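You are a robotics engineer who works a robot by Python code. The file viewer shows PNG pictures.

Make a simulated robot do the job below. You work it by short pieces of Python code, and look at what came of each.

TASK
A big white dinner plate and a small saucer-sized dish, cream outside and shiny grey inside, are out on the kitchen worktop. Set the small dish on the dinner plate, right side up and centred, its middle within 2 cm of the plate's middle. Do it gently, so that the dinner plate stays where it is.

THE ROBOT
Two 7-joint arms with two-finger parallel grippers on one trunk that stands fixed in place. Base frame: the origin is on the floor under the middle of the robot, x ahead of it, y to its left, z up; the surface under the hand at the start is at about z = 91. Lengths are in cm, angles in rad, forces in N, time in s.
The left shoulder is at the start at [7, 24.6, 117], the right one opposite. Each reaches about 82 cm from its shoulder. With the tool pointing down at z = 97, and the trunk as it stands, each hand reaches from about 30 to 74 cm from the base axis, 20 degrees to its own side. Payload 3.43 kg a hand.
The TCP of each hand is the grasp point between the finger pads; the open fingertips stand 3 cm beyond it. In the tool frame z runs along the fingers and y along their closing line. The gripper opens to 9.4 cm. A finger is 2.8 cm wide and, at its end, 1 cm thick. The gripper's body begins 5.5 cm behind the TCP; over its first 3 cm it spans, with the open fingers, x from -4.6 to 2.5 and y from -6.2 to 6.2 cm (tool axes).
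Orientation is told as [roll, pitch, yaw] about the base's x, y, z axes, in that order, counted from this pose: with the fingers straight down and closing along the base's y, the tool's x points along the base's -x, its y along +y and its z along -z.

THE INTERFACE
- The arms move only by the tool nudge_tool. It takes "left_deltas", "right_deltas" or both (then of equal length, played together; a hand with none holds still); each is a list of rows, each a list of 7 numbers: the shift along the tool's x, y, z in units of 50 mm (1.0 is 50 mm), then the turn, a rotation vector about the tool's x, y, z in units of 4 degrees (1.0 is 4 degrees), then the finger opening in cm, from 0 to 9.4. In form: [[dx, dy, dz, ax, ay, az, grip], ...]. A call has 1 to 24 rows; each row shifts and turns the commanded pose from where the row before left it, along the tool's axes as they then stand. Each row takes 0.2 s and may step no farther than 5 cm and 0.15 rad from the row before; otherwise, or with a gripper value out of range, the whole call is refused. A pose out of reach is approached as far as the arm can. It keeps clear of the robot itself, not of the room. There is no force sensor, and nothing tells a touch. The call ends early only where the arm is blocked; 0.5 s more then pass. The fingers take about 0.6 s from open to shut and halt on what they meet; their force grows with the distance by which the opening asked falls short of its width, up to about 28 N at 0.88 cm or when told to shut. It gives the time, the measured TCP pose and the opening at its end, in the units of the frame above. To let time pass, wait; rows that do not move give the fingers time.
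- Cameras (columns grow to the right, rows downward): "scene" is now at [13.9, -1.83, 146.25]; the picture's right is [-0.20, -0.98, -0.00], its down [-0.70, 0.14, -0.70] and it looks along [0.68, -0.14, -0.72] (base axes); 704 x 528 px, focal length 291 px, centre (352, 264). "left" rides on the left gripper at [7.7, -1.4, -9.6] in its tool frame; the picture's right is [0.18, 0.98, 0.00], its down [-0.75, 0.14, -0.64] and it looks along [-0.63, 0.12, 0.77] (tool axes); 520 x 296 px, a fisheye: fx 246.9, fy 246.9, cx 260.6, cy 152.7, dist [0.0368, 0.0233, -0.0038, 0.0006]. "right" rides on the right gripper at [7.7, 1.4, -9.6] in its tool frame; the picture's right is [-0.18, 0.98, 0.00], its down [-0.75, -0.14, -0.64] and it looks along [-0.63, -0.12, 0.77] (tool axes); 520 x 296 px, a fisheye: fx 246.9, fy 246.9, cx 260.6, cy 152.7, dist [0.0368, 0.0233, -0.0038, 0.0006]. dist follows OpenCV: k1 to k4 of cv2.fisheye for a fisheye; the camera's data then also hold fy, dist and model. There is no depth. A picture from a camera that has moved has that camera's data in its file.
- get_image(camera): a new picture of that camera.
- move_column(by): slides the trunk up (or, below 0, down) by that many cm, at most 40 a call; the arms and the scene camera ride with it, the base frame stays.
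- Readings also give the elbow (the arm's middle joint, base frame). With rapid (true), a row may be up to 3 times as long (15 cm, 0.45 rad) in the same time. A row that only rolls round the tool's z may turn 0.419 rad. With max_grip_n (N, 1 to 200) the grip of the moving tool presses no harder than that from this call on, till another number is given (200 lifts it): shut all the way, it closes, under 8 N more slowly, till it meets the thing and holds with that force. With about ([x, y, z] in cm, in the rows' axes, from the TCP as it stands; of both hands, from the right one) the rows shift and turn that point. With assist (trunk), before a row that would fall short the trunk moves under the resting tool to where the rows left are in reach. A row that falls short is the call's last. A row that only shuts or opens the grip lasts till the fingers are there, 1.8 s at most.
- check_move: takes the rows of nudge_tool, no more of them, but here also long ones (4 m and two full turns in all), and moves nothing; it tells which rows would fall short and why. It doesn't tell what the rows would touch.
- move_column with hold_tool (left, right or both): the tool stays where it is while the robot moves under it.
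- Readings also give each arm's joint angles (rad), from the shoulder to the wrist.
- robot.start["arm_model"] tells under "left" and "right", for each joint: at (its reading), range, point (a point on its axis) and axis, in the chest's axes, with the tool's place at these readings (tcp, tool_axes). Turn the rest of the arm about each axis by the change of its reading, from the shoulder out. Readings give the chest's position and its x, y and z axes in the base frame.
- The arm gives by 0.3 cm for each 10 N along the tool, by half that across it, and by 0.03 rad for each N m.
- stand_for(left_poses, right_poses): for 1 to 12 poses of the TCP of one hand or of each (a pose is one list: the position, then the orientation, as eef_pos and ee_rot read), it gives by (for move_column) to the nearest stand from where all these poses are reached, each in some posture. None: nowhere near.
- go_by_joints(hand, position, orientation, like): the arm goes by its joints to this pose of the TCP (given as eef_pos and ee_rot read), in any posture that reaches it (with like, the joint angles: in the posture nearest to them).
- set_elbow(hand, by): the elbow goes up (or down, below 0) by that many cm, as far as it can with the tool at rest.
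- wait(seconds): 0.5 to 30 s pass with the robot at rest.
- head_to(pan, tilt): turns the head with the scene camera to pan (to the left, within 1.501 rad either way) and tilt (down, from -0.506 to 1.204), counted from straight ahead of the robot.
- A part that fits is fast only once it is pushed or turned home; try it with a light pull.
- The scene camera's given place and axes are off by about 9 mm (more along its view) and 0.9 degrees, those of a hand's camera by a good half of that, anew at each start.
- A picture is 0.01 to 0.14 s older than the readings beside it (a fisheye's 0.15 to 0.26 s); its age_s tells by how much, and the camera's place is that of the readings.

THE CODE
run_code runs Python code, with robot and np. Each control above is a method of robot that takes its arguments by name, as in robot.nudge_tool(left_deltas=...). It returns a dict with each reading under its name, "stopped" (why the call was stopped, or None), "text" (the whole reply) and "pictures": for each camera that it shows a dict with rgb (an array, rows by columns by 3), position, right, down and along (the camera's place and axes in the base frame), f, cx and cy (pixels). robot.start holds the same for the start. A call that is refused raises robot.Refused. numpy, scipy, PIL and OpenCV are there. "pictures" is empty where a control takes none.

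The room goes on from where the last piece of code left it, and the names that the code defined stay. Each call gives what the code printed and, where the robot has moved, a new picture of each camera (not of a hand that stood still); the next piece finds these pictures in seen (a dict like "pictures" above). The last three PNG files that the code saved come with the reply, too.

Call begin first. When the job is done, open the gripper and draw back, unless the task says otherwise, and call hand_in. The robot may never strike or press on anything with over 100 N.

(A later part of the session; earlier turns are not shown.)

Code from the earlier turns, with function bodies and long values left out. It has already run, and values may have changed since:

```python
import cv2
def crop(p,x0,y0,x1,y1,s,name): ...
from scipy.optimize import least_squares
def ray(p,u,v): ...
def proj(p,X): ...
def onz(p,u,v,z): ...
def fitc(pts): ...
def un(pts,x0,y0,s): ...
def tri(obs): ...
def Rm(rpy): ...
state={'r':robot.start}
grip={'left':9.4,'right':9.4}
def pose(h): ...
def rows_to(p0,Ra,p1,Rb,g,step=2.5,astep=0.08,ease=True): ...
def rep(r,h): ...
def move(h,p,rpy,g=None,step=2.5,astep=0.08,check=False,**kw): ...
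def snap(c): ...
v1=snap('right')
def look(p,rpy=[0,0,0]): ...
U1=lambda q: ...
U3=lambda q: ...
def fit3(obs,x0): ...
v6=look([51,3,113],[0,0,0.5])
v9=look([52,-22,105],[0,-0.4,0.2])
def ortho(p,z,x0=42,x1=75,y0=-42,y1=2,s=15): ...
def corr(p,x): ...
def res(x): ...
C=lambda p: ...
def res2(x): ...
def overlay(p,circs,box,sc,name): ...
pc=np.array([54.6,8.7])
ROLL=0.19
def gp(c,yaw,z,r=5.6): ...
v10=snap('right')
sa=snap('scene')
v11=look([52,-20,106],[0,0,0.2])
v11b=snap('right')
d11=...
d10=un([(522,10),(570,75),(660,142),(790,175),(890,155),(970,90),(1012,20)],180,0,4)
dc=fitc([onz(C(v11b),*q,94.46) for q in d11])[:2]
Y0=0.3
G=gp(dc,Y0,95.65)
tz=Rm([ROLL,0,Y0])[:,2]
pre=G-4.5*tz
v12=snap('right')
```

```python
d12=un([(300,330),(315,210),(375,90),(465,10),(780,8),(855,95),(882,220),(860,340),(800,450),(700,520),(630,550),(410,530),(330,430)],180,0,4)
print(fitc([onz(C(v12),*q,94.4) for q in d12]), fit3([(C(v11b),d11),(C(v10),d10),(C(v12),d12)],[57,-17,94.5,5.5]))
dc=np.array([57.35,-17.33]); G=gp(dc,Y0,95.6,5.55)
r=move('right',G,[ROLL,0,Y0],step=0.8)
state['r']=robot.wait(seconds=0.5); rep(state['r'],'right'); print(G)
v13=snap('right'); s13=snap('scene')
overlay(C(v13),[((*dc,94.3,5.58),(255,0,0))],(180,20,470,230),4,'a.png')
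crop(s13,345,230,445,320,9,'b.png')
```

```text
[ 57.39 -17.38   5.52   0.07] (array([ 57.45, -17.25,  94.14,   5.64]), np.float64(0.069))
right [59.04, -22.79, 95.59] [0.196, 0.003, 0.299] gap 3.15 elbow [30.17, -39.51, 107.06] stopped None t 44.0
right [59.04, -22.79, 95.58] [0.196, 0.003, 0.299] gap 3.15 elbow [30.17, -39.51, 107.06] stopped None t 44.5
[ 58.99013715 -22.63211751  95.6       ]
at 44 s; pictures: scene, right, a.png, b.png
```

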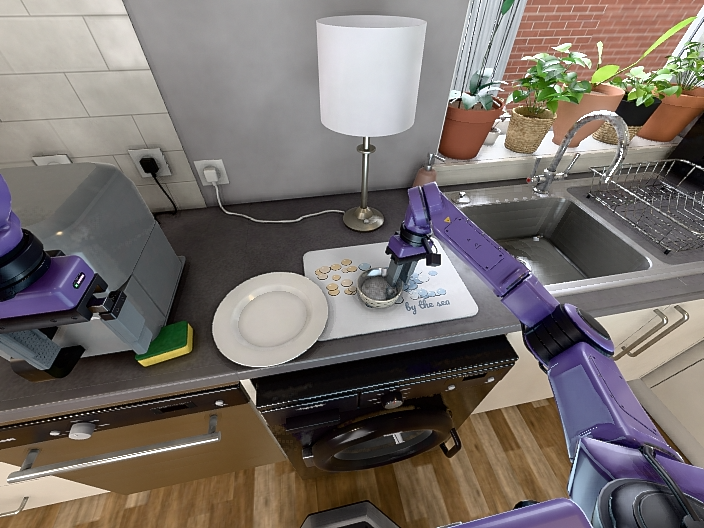

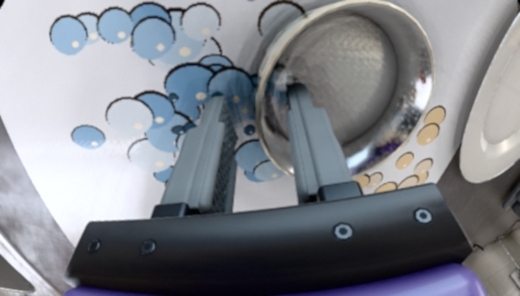

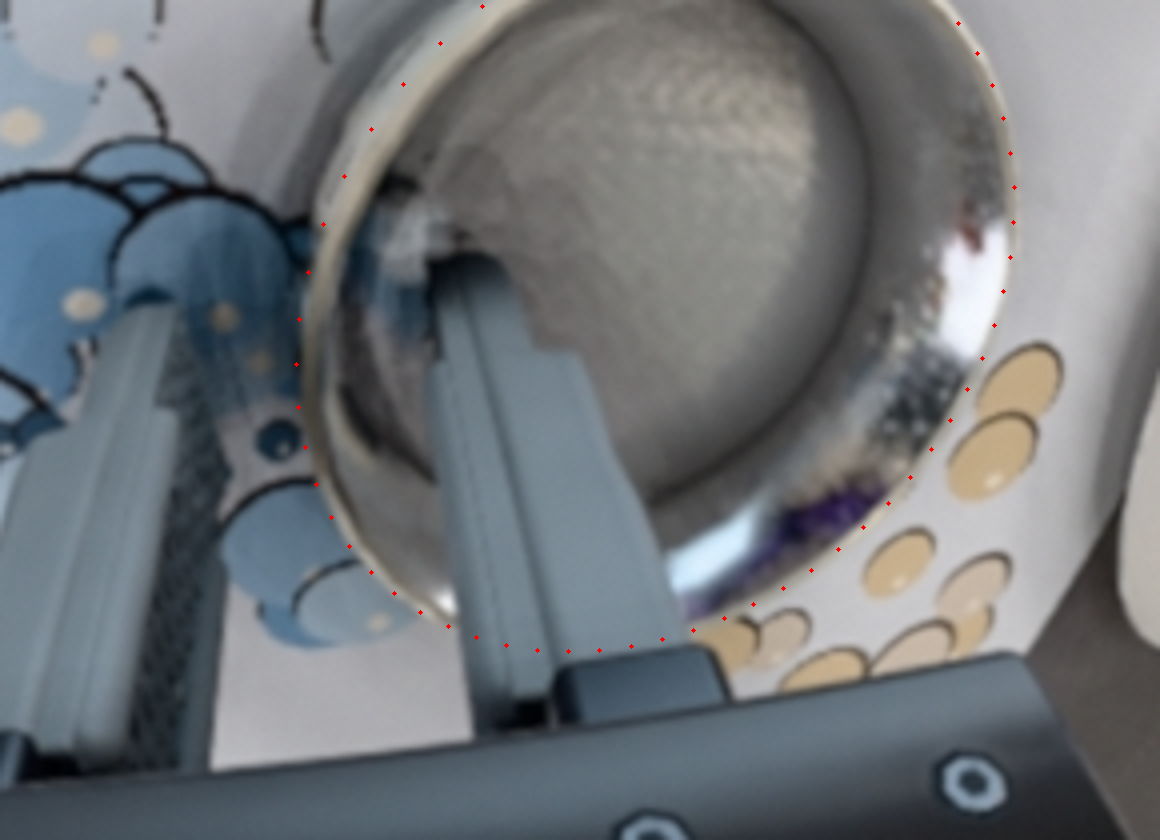

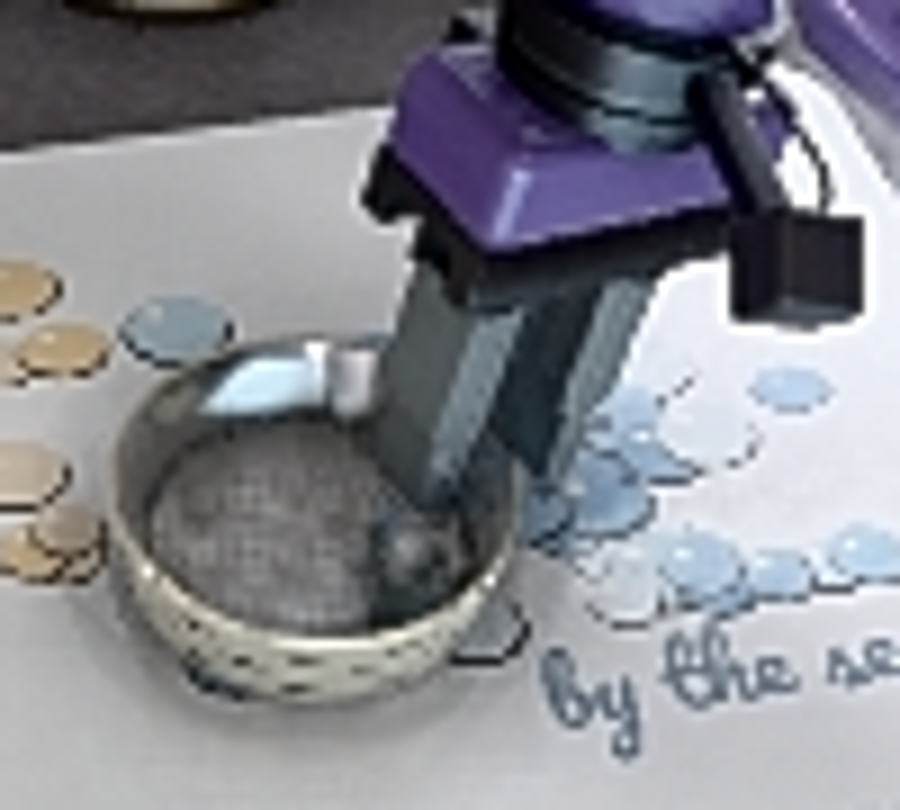

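```python
rows=[[0,0,0,0,0,0,g] for g in [2.6,2.1,1.7,1.3,0.9,0.5,0,0,0]]
r=robot.nudge_tool(right_deltas=rows,max_grip_n=22); state['r']=r; grip['right']=0; rep(r,'right')
state['r']=robot.wait(seconds=0.5); rep(state['r'],'right')
Pg,Rg=pose('right')
v14=snap('right'); s14=snap('scene')
overlay(C(v14),[((*dc,94.3,5.58),(255,0,0))],(180,0,470,210),4,'a.png')
crop(s14,345,230,445,320,9,'b.png')
```

```text
right [58.92, -22.93, 95.68] [0.195, 0.005, 0.297] gap 0.26 elbow [30.01, -39.43, 107.4] stopped None t 47.4
right [58.92, -22.93, 95.68] [0.195, 0.005, 0.297] gap 0.26 elbow [30.01, -39.43, 107.4] stopped None t 47.9
at 48 s; pictures: scene, right, a.png, b.png
```

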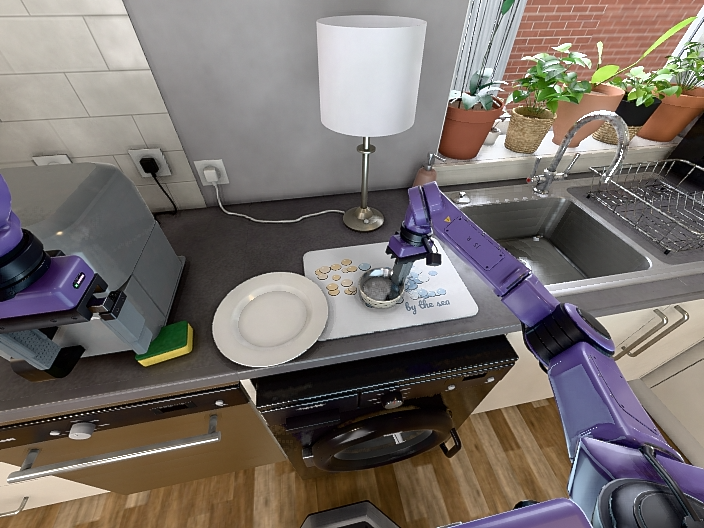

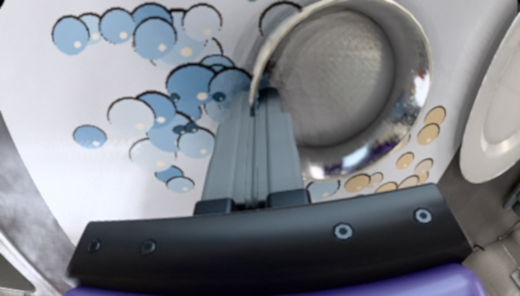

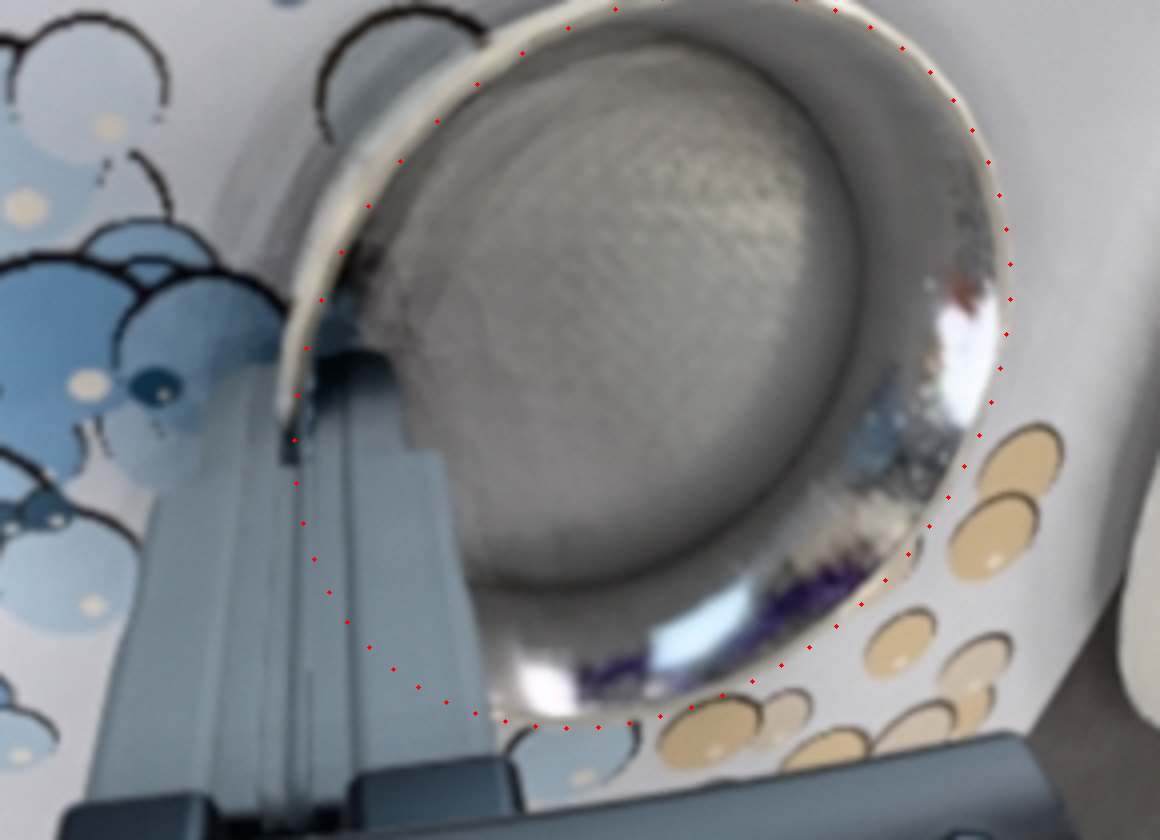

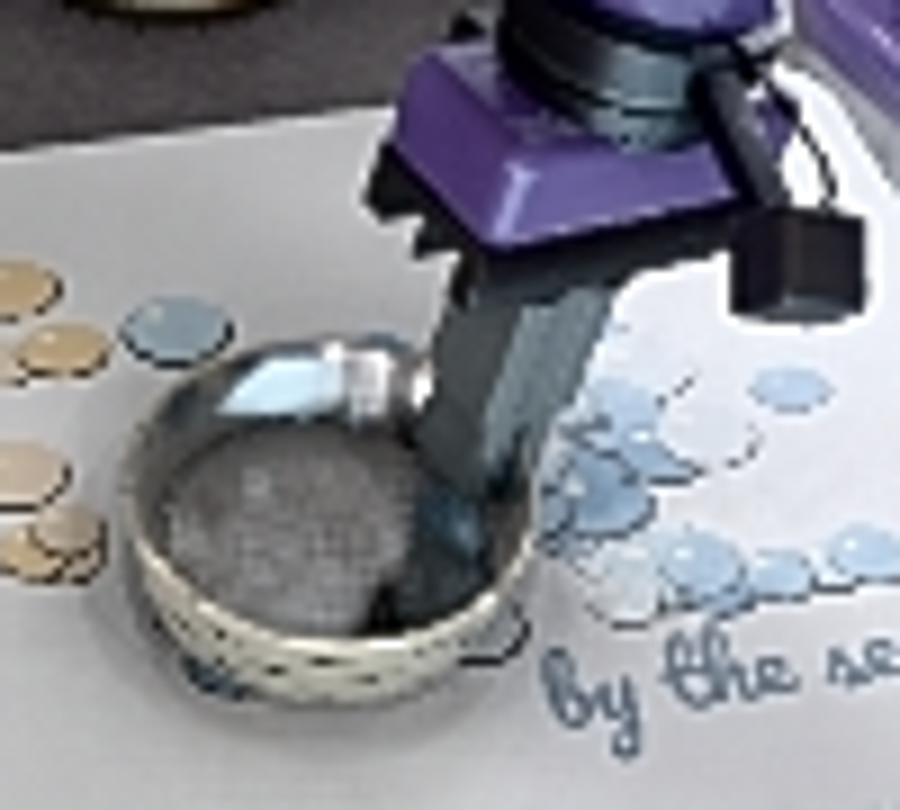

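```python
r=move('right',Pg+[0,0,4.5],[0.195,0.003,0.3],step=0.7)
state['r']=robot.wait(seconds=1); rep(state['r'],'right')
v15=snap('right'); s15=snap('scene')
crop(v15,180,0,470,210,4,'a.png')
crop(s15,345,220,445,310,9,'b.png')
for yaw in [0.3,0.5]:
    move('right',gp(pc,yaw,100.2),[0.195,0,yaw],check=True)
```

```text
right [59.02, -22.71, 100.01] [0.192, 0.003, 0.305] gap 0.26 elbow [30.87, -39.72, 109.38] stopped None t 50.1
right [59.02, -22.7, 100.03] [0.192, 0.003, 0.305] gap 0.26 elbow [30.87, -39.72, 109.38] stopped None t 51.1
every row is in reach
every row is in reach
at 51 s; pictures: scene, right, a.png, b.png
```

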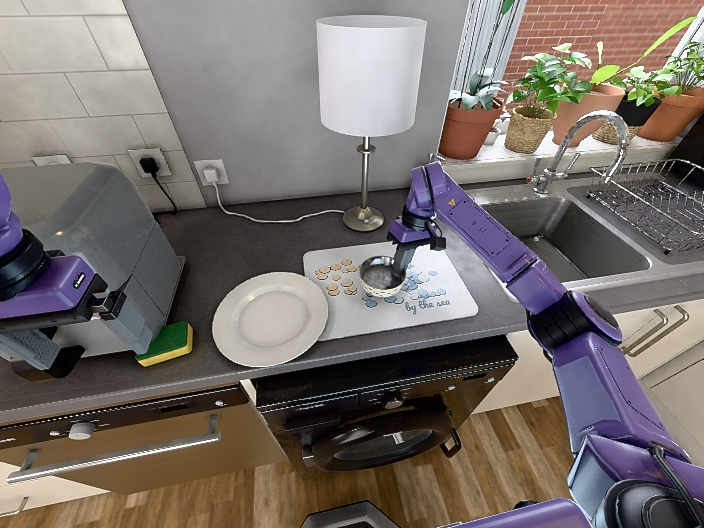

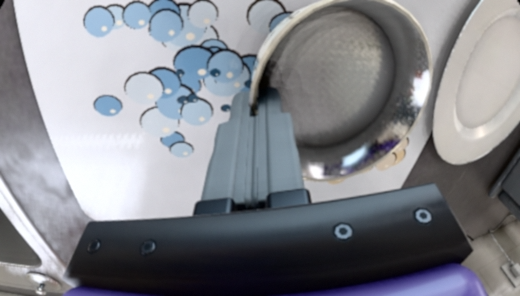

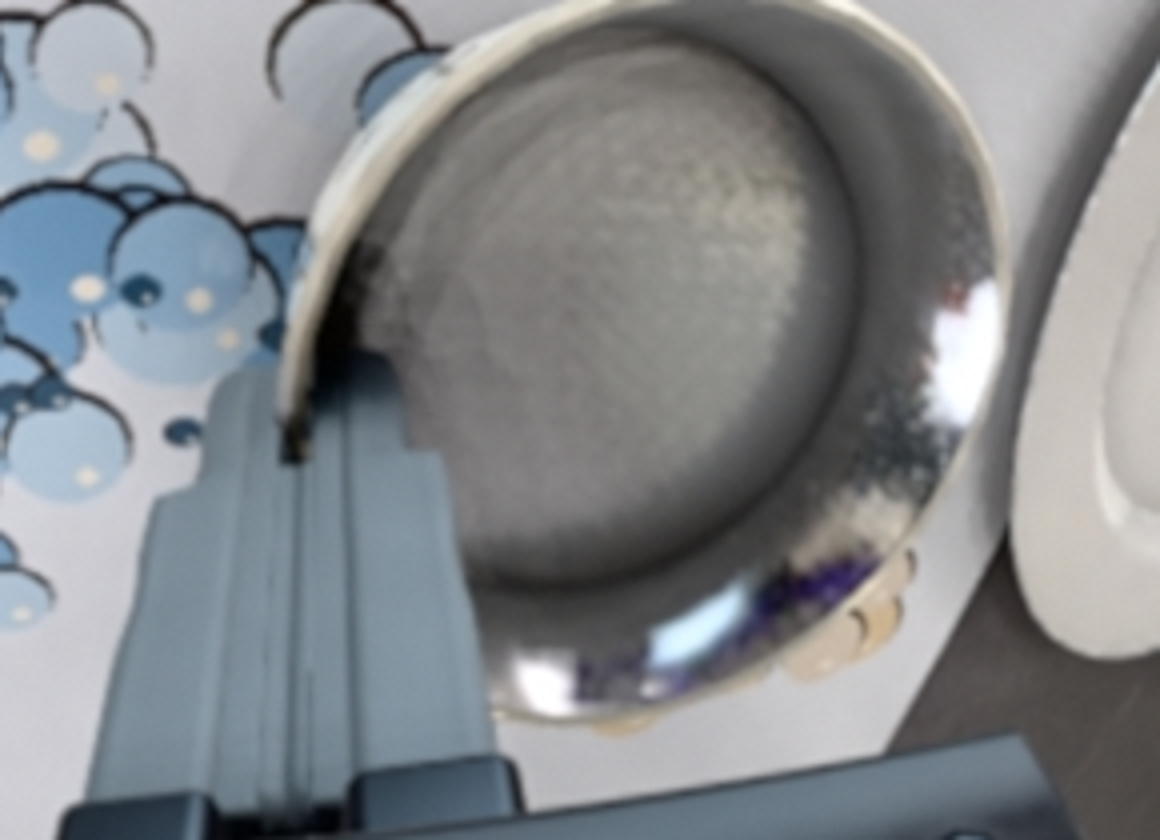

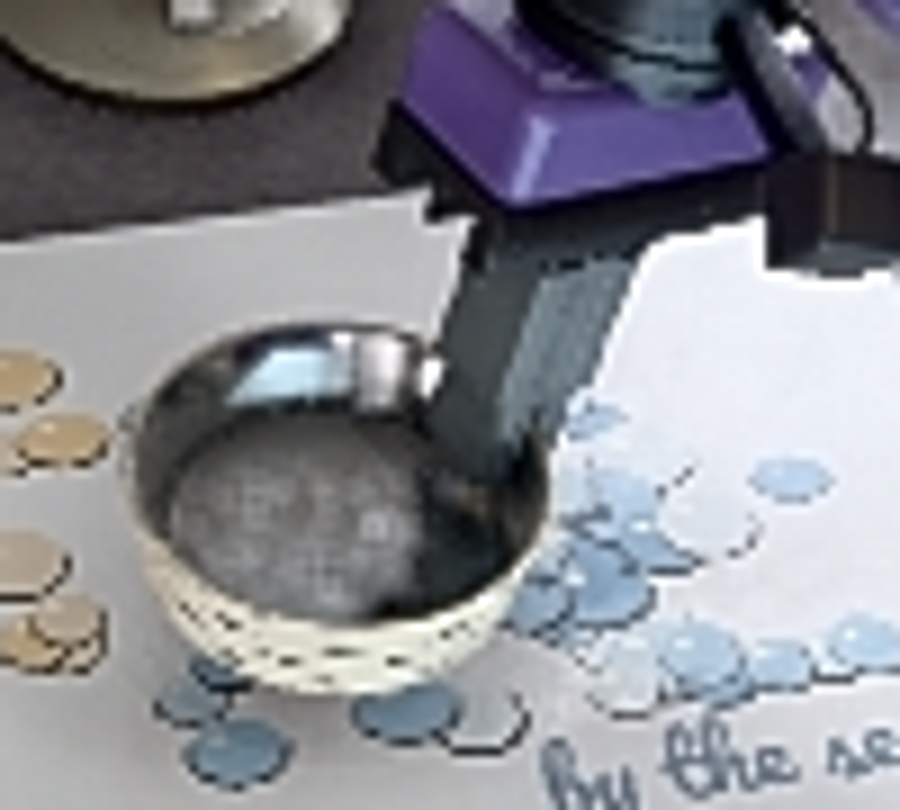

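```python
d15=un([(278,400),(300,290),(345,195),(420,100),(520,25),(860,5),(945,80),(995,170),(1011,270),(995,390),(945,490),(870,590),(790,650),(680,705),(570,724),(500,715)],180,0,4)
def fit5(p,pts,x0,rad=5.58):
    D=np.array([ray(p,*q) for q in pts])
    def rs(x):
        n=np.array([x[3],x[4],1.]);n/=np.linalg.norm(n)
        t=((x[:3]-p['position'])@n)/(D@n); return np.linalg.norm(p['position']+D*t[:,None]-x[:3],axis=1)-rad
    s=least_squares(rs,np.r_[x0,0,0]); return s.x,np.std(s.fun)
x5,e=fit5(C(v15),d15,[57.3,-17.5,98.7]); print(np.round(x5,3),e)
d13=un([(300,360),(318,235),(365,150),(420,80),(495,10),(950,10),(1000,100),(1016,200),(995,330),(940,440),(870,525),(790,580),(700,620),(430,618),(345,535)],180,20,4)
print('at rest',np.round(fit5(C(v13),d13,[57.3,-17.5,94.3])[0],3))
Pn,Rn=pose('right'); off=Rn.T@(x5[:3]-Pn); print('off',off)
Y1=0.4; rp=[0.195,0.0,Y1]
def tcp_for(c,z,rp): 
    o=Rm(rp)@off; return np.array([c[0]-o[0],c[1]-o[1],z])
T=tcp_for(pc,101.5,rp); print(T)
move('right',[59,-21,101.8],[0.195,0,0.3],step=1)
move('right',T,rp,check=True)
r=move('right',T,rp,step=1.5)
state['r']=robot.wait(seconds=0.7); print(state['r']['text'])
v16=snap('right'); s16=snap('scene'); l16=snap('left')
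overlay(C(v16),[((*pc,92.9,12.83),(255,0,0)),((*pc,91.3,7.72),(0,255,0))],(120,0,520,230),3,'a.png')
crop(s16,200,230,360,380,6,'b.png')
```

```text
[ 5.7076e+01 -1.7488e+01  9.8519e+01  1.0000e-03 -6.0000e-03] 0.03075582949757111
at rest [ 5.7458e+01 -1.7291e+01  9.4242e+01  3.2000e-02 -1.5000e-02]
off [0.28500775 5.1643257  2.54416159]
[ 57.02745084   3.6904195  101.5       ]
right [58.94, -21.14, 101.69] [0.199, -0.001, 0.297] gap 0.26 elbow [31.39, -38.92, 109.81] stopped None t 52.4
every row is in reach
right [57.08, 3.69, 101.8] [0.194, 0.001, 0.401] gap 0.26 elbow [35.36, -22.5, 111.18] stopped None t 56.7
time_s: 57.4
left_eef_pos: [35.91, 25.09, 118.02]
left_ee_rot: [0.0, 0.0, 0.0]
left_finger_gap: 9.38
left_joint angles: [2.957, 1.033, 0.721, 2.138, -0.183, -2.03, 1.524]
left_elbow: [12.13, 48.48, 132.22]
right_eef_pos: [57.07, 3.69, 101.8]
right_ee_rot: [0.193, 0.002, 0.4]
right_finger_gap: 0.26
right_joint angles: [1.332, 0.01, 2.129, 1.026, 0.414, 2.265, 2.833]
right_elbow: [35.36, -22.5, 111.18]
trunk travel left (down, up): [-74.5, 9.5]
chest position: [-0.01, 0.12, 116.53]
chest axes: [[1.0, 0.0, -0.0003], [0.0, 1.0, -0.0002], [0.0003, 0.0002, 1.0]]
head pan, tilt: [-0.201, 0.798]
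at 57 s; pictures: scene, right, a.png, b.png
```

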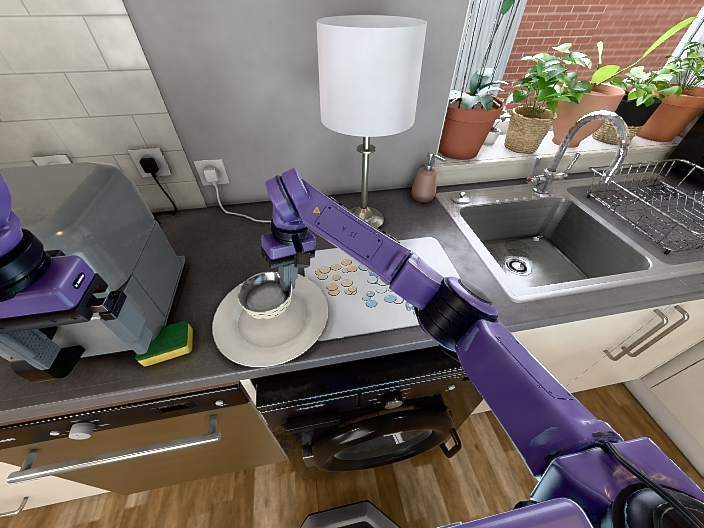

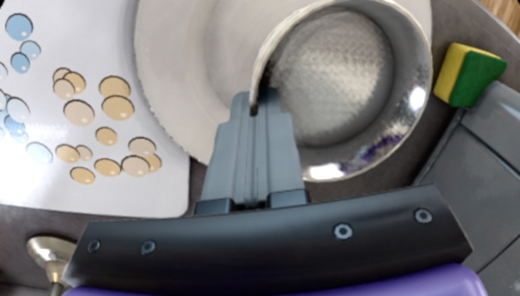

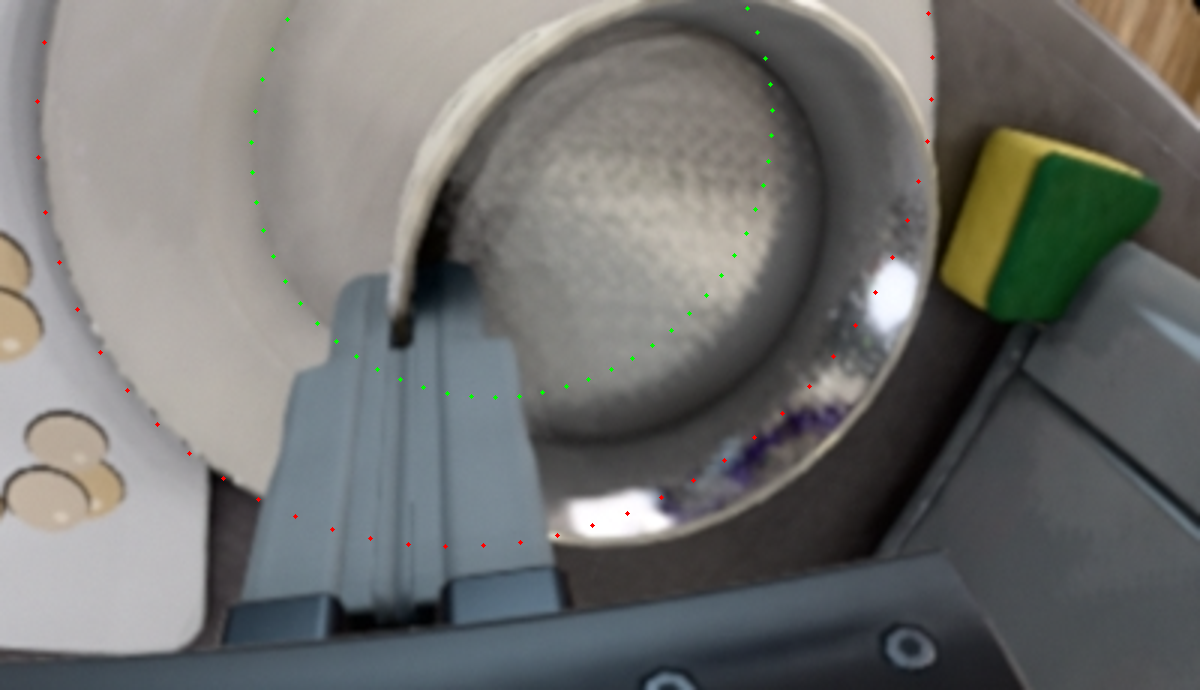

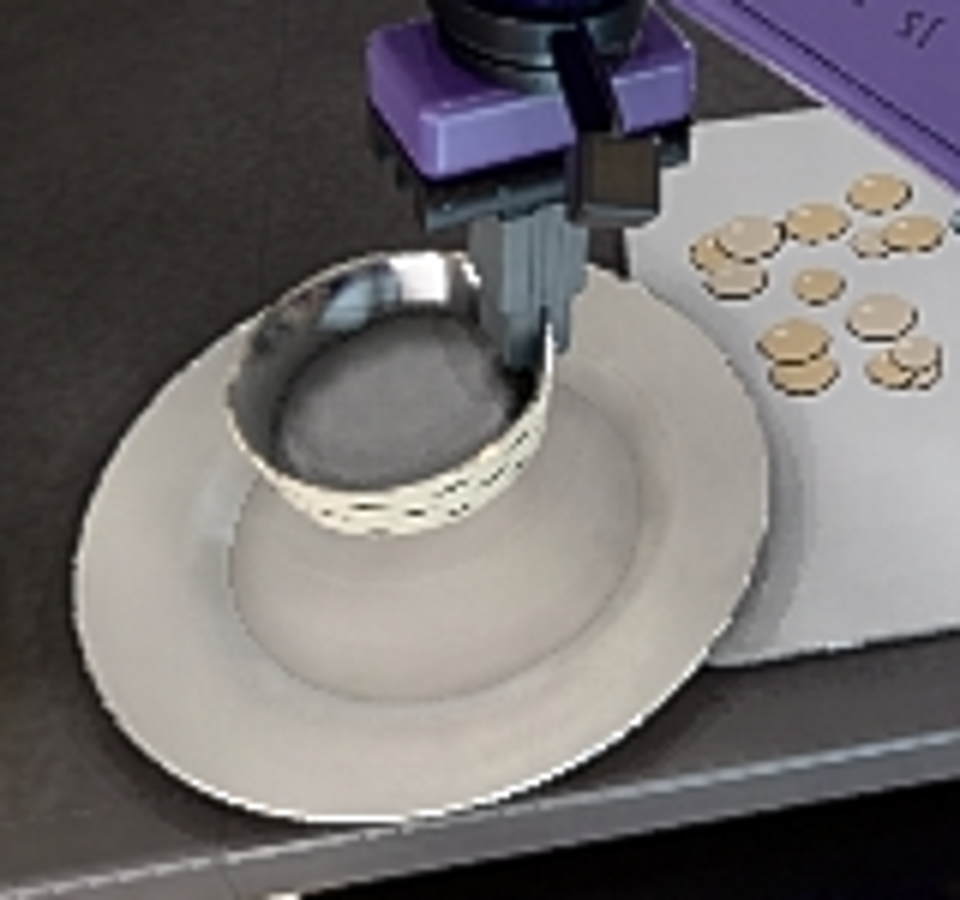

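```python
def gray(p): return cv2.cvtColor(np.asarray(p['rgb']).astype(np.uint8),cv2.COLOR_RGB2GRAY).astype(np.float32)
def shift(pa,pb,box):
    x0,y0,x1,y1=box; a=gray(pa)[y0:y1,x0:x1]; b=gray(pb)[y0-5:y1+5,x0-5:x1+5]
    a=cv2.resize(a,None,fx=8,fy=8,interpolation=cv2.INTER_CUBIC); b=cv2.resize(b,None,fx=8,fy=8,interpolation=cv2.INTER_CUBIC)
    cc=cv2.matchTemplate(b,a,cv2.TM_CCOEFF_NORMED); i,j=np.unravel_index(cc.argmax(),cc.shape); return (float((j-40)/8),float((i-40)/8),round(float(cc.max()),2))
boxes=[(362,8,400,40),(372,100,400,135),(310,135,360,158)]
r=move('right',tcp_for(pc,97.0,rp),rp,step=0.7)
state['r']=robot.wait(seconds=0.6); rep(state['r'],'right')
v17=snap('right'); s17=snap('scene')
print([shift(v16,v17,b) for b in boxes])
overlay(C(v17),[((*pc,92.9,12.83),(255,0,0)),((*pc,91.3,7.72),(0,255,0))],(120,0,520,230),3,'a.png')
crop(s17,200,230,360,380,6,'b.png')
```

```text
right [57.34, 3.61, 96.82] [0.193, 0.001, 0.4] gap 0.26 elbow [34.97, -22.46, 108.33] stopped None t 59.5
right [57.34, 3.6, 96.81] [0.193, 0.001, 0.4] gap 0.26 elbow [34.97, -22.46, 108.33] stopped None t 60.1
[(-0.25, 0.125, 0.98), (0.125, 0.625, 0.85), (1.375, -0.25, 0.94)]
at 60 s; pictures: scene, right, a.png, b.png
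```

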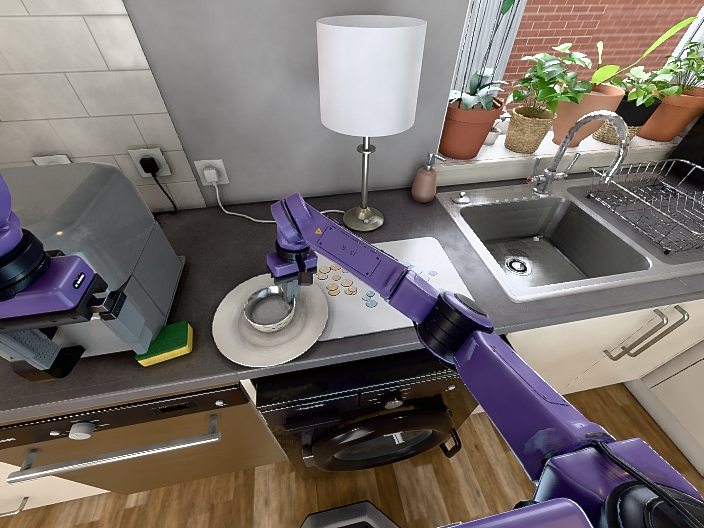

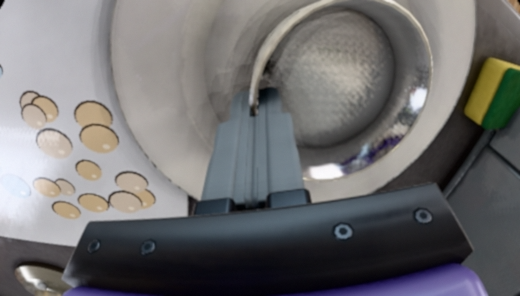

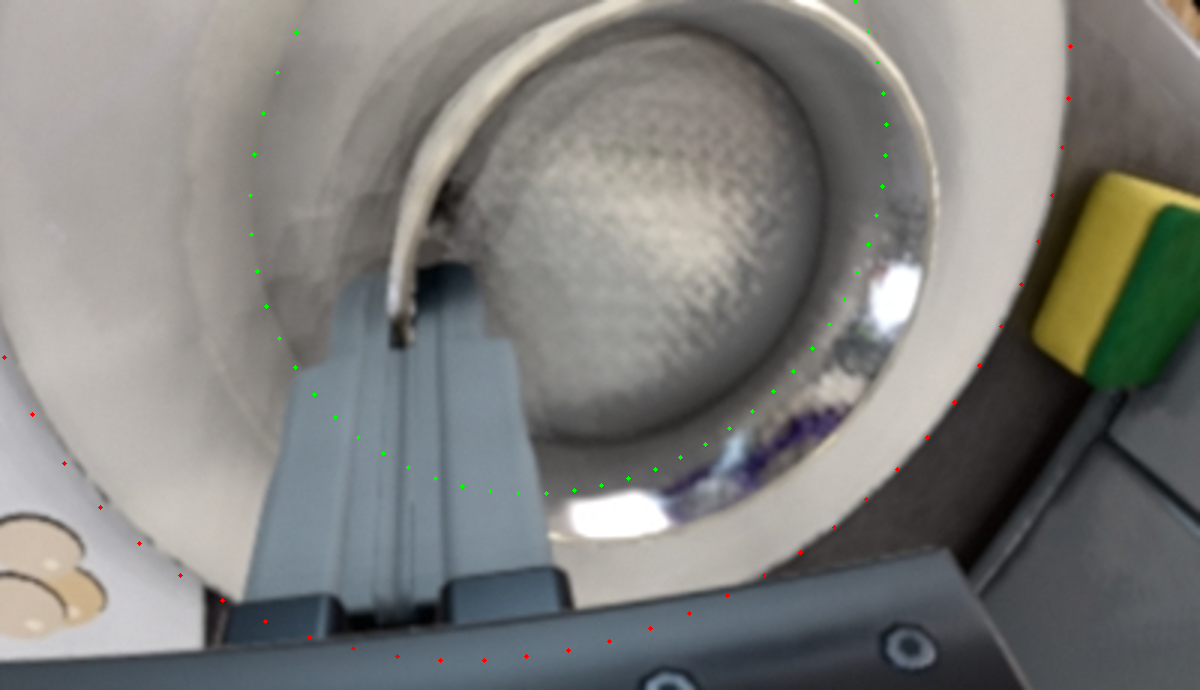

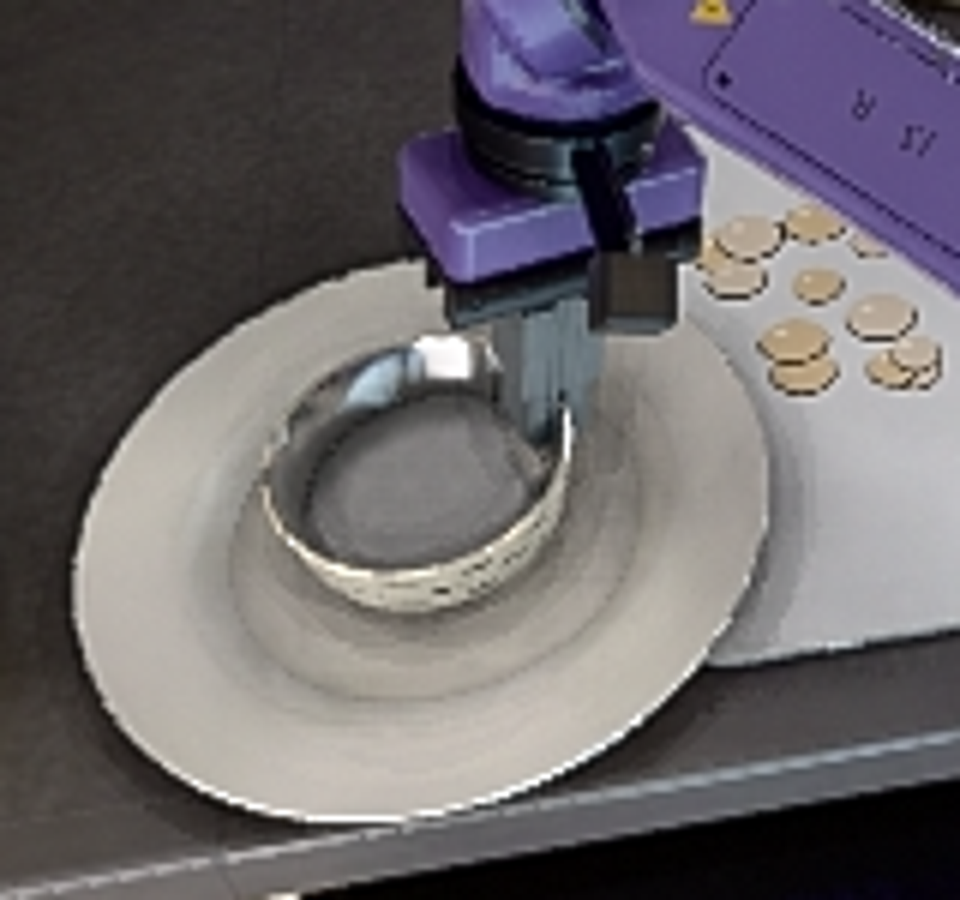

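```python
def dmove(d,n=2):
    p,R=pose('right'); row=[float(x) for x in R.T@np.array(d,float)/5/n]+[0,0,0,grip['right']]
    robot.nudge_tool(right_deltas=[row]*n); state['r']=robot.wait(seconds=0.5); rep(state['r'],'right')
boxes=[(362,8,400,40),(385,6,425,45),(275,8,315,45),(372,100,400,135),(310,135,360,158)]
prev=v17
for k,d in enumerate([[-0.2,0.05,-0.25],[0,0,-0.25],[0,0,-0.25],[0,0,-0.25]]):
    z0=pose('right')[0][2]; dmove(d); vv=snap('right')
    sh=[shift(v17,vv,b) for b in boxes]; print(round(pose('right')[0][2]-z0,2),sh)
    if np.median([np.hypot(a,b) for a,b,_ in sh])>0.7: break
v18=vv; s18=snap('scene')
crop(v18,120,0,520,230,3,'a.png'); crop(s18,200,230,360,380,6,'b.png')
```

```text
right [56.85, 3.75, 96.63] [0.193, 0.001, 0.4] gap 0.26 elbow [34.68, -22.47, 108.07] stopped None t 61.4
-0.18 [(0.0, 0.0, 1.0), (0.0, 0.125, 1.0), (0.125, 0.0, 1.0), (0.125, 0.0, 1.0), (0.375, -0.125, 1.0)]
right [56.99, 3.76, 96.4] [0.194, 0.003, 0.399] gap 0.26 elbow [34.63, -22.38, 107.87] stopped None t 62.5
-0.23 [(0.0, 0.0, 1.0), (-0.125, 0.0, 1.0), (0.125, 0.0, 1.0), (0.25, 0.0, 0.99), (0.25, 0.0, 1.0)]
right [56.75, 3.85, 96.1] [0.193, 0.002, 0.401] gap 0.26 elbow [34.63, -22.67, 107.79] stopped None t 63.7
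-0.3 [(0.0, 0.0, 1.0), (-0.125, 0.0, 0.99), (0.125, 0.125, 0.99), (0.25, 0.125, 0.99), (0.375, 0.0, 0.99)]
right [56.86, 3.83, 95.86] [0.194, 0.002, 0.402] gap 0.26 elbow [34.65, -22.37, 107.83] stopped None t 64.9
-0.24 [(0.0, 0.0, 1.0), (-0.125, 0.0, 0.99), (0.25, 0.125, 0.99), (0.25, 0.125, 0.99), (0.5, -0.125, 0.99)]
at 65 s; pictures: scene, right, a.png, b.png
```

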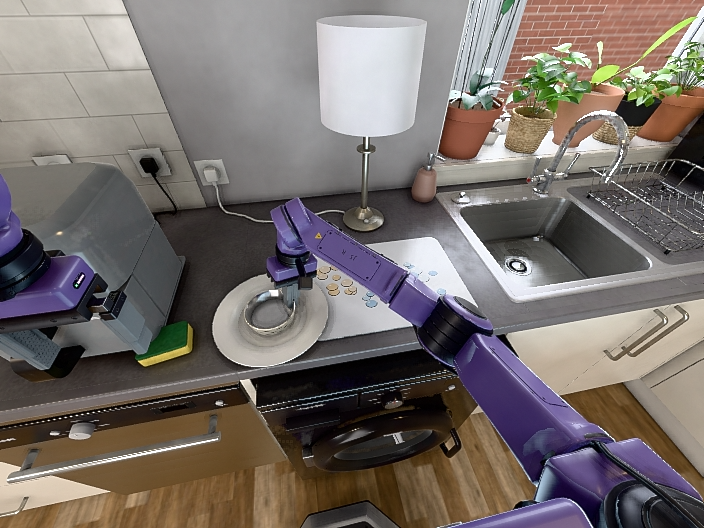

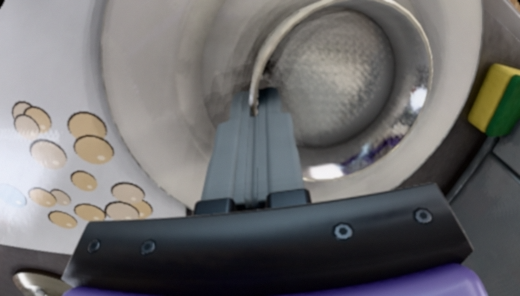

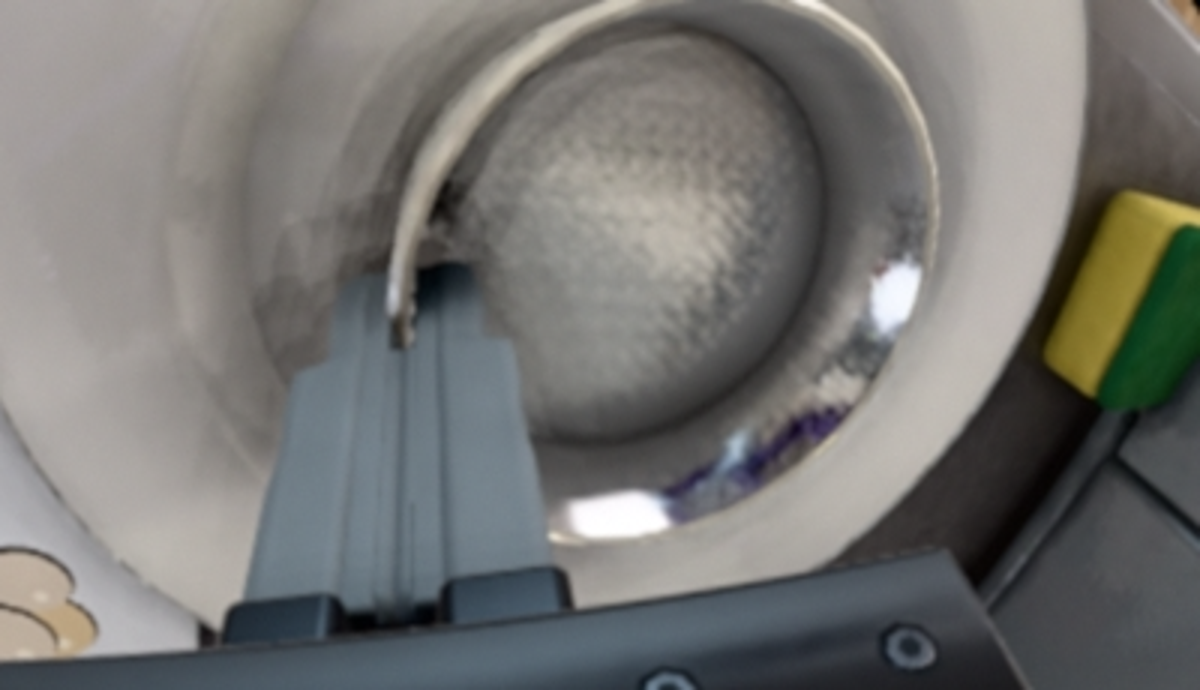

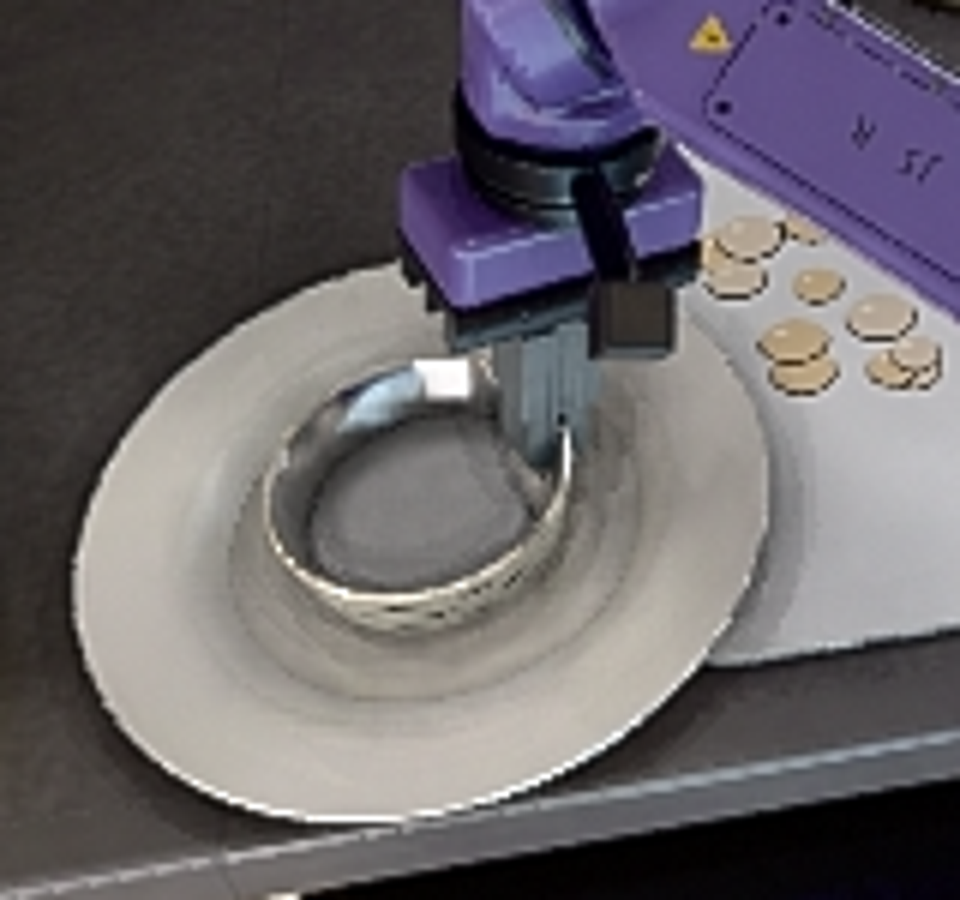

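```python
for k in range(3):
    z0=pose('right')[0][2]; dmove([0,0,-0.2]); vv=snap('right')
    sh=[shift(v18,vv,b) for b in boxes]; dz=pose('right')[0][2]-z0; print(round(dz,2),sh)
    if np.median([np.hypot(a,b) for a,b,_ in sh])>0.45 or dz>-0.08: break
v19=vv; s19=snap('scene')
crop(v19,120,0,520,230,3,'a.png'); crop(s19,200,230,360,380,6,'b.png')
```

```text
right [56.8, 3.79, 95.79] [0.196, 0.003, 0.399] gap 0.26 elbow [34.68, -22.57, 107.71] stopped None t 66.1
-0.07 [(0.0, 0.0, 1.0), (0.125, 0.0, 1.0), (0.0, 0.0, 1.0), (0.125, 0.125, 1.0), (0.625, -0.375, 0.97)]
at 66 s; pictures: scene, a.png, b.png
```

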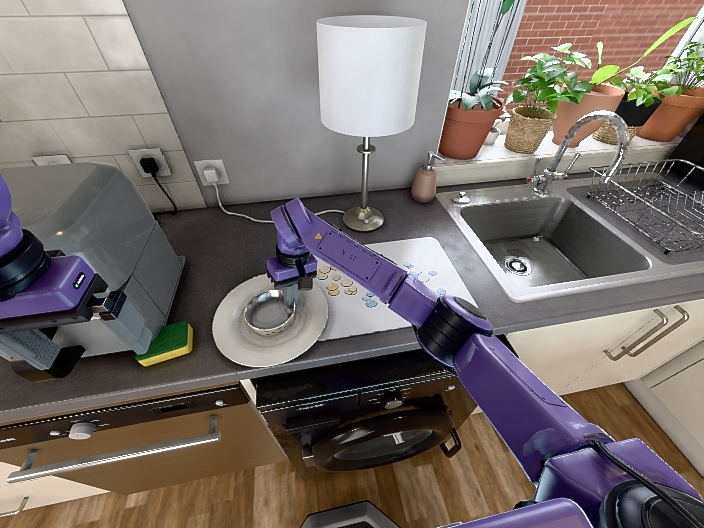

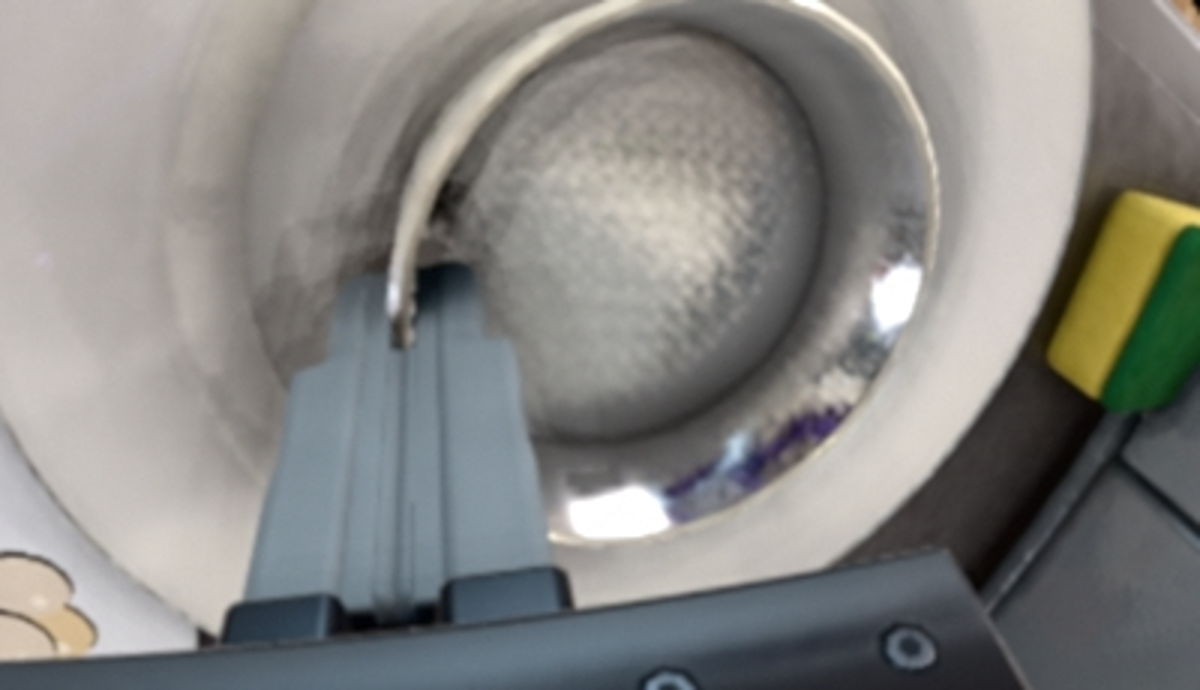

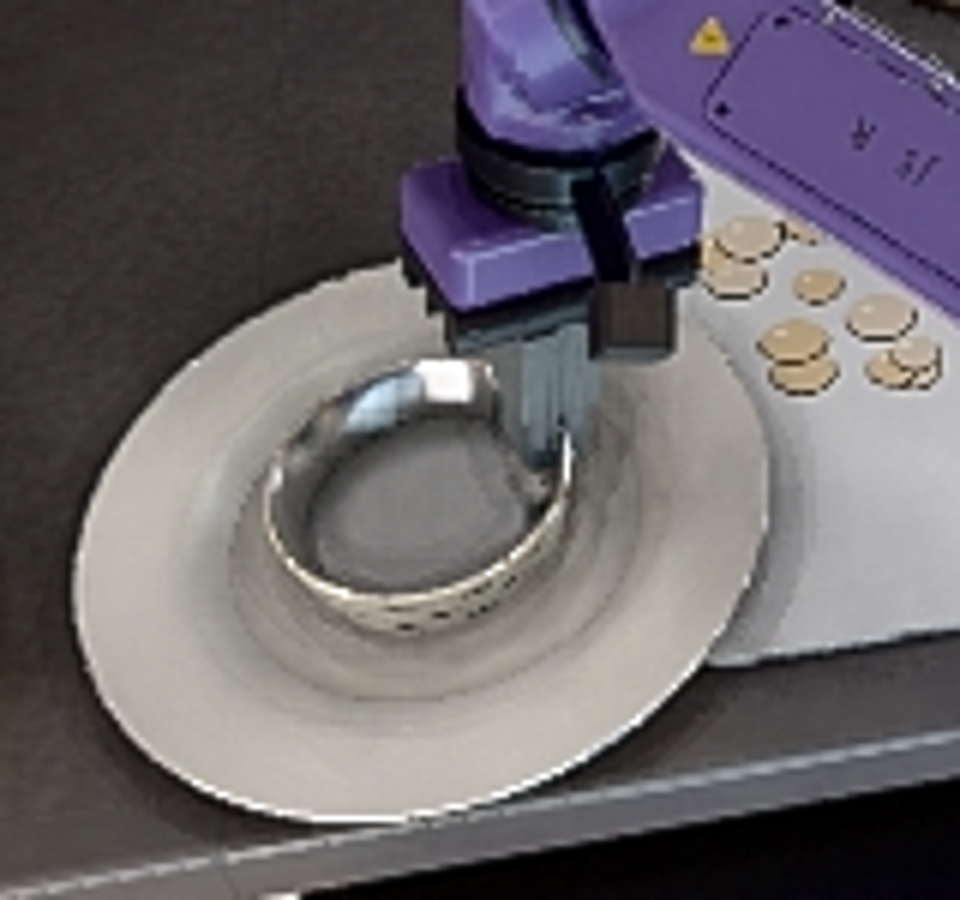

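```python
z0=pose('right')[0][2]; dmove([0,0,-0.18]); vv=snap('right')
print(round(pose('right')[0][2]-z0,2),[shift(v18,vv,b) for b in boxes])
print([shift(v19,vv,b) for b in [(20,100,110,170),(485,65,512,130)]],[shift(v18,v19,b) for b in [(20,100,110,170),(485,65,512,130)]])
```

```text
right [56.77, 3.76, 95.78] [0.196, 0.002, 0.399] gap 0.26 elbow [34.81, -22.58, 107.46] stopped None t 67.0
-0.01 [(0.25, 0.125, 1.0), (0.25, 0.125, 1.0), (0.0, 0.125, 1.0), (0.125, 0.25, 1.0), (0.125, 0.125, 0.99)]
[(0.125, 0.5, 0.99), (-0.375, 0.125, 1.0)] [(-1.375, 1.125, 0.99), (1.375, 0.25, 1.0)]
at 67 s; pictures: scene
```

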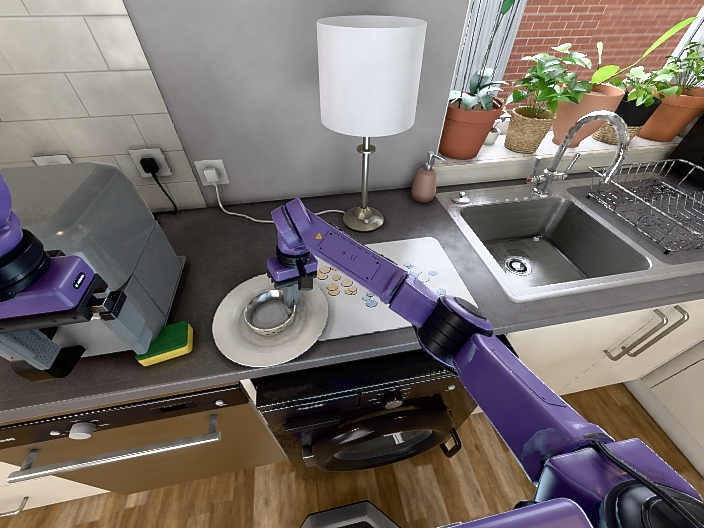

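```python
dmove([0,0,0.18])
r=robot.nudge_tool(right_deltas=[[0,0,0,0,0,0,g] for g in [0.4,0.75,1.1,1.5,1.9,2.2,2.2]]); grip['right']=2.2
state['r']=robot.wait(seconds=0.6); rep(state['r'],'right')
v20=snap('right'); s20=snap('scene')
crop(v20,120,0,520,230,3,'a.png'); crop(s20,200,230,360,380,6,'b.png')
```

```text
right [56.77, 3.77, 95.78] [0.195, 0.003, 0.399] gap 0.26 elbow [34.94, -22.11, 107.57] stopped None t 68.0
right [56.87, 3.68, 95.59] [0.19, -0.001, 0.4] gap 2.18 elbow [34.89, -22.52, 107.63] stopped None t 70.8
at 71 s; pictures: scene, right, a.png, b.png
```

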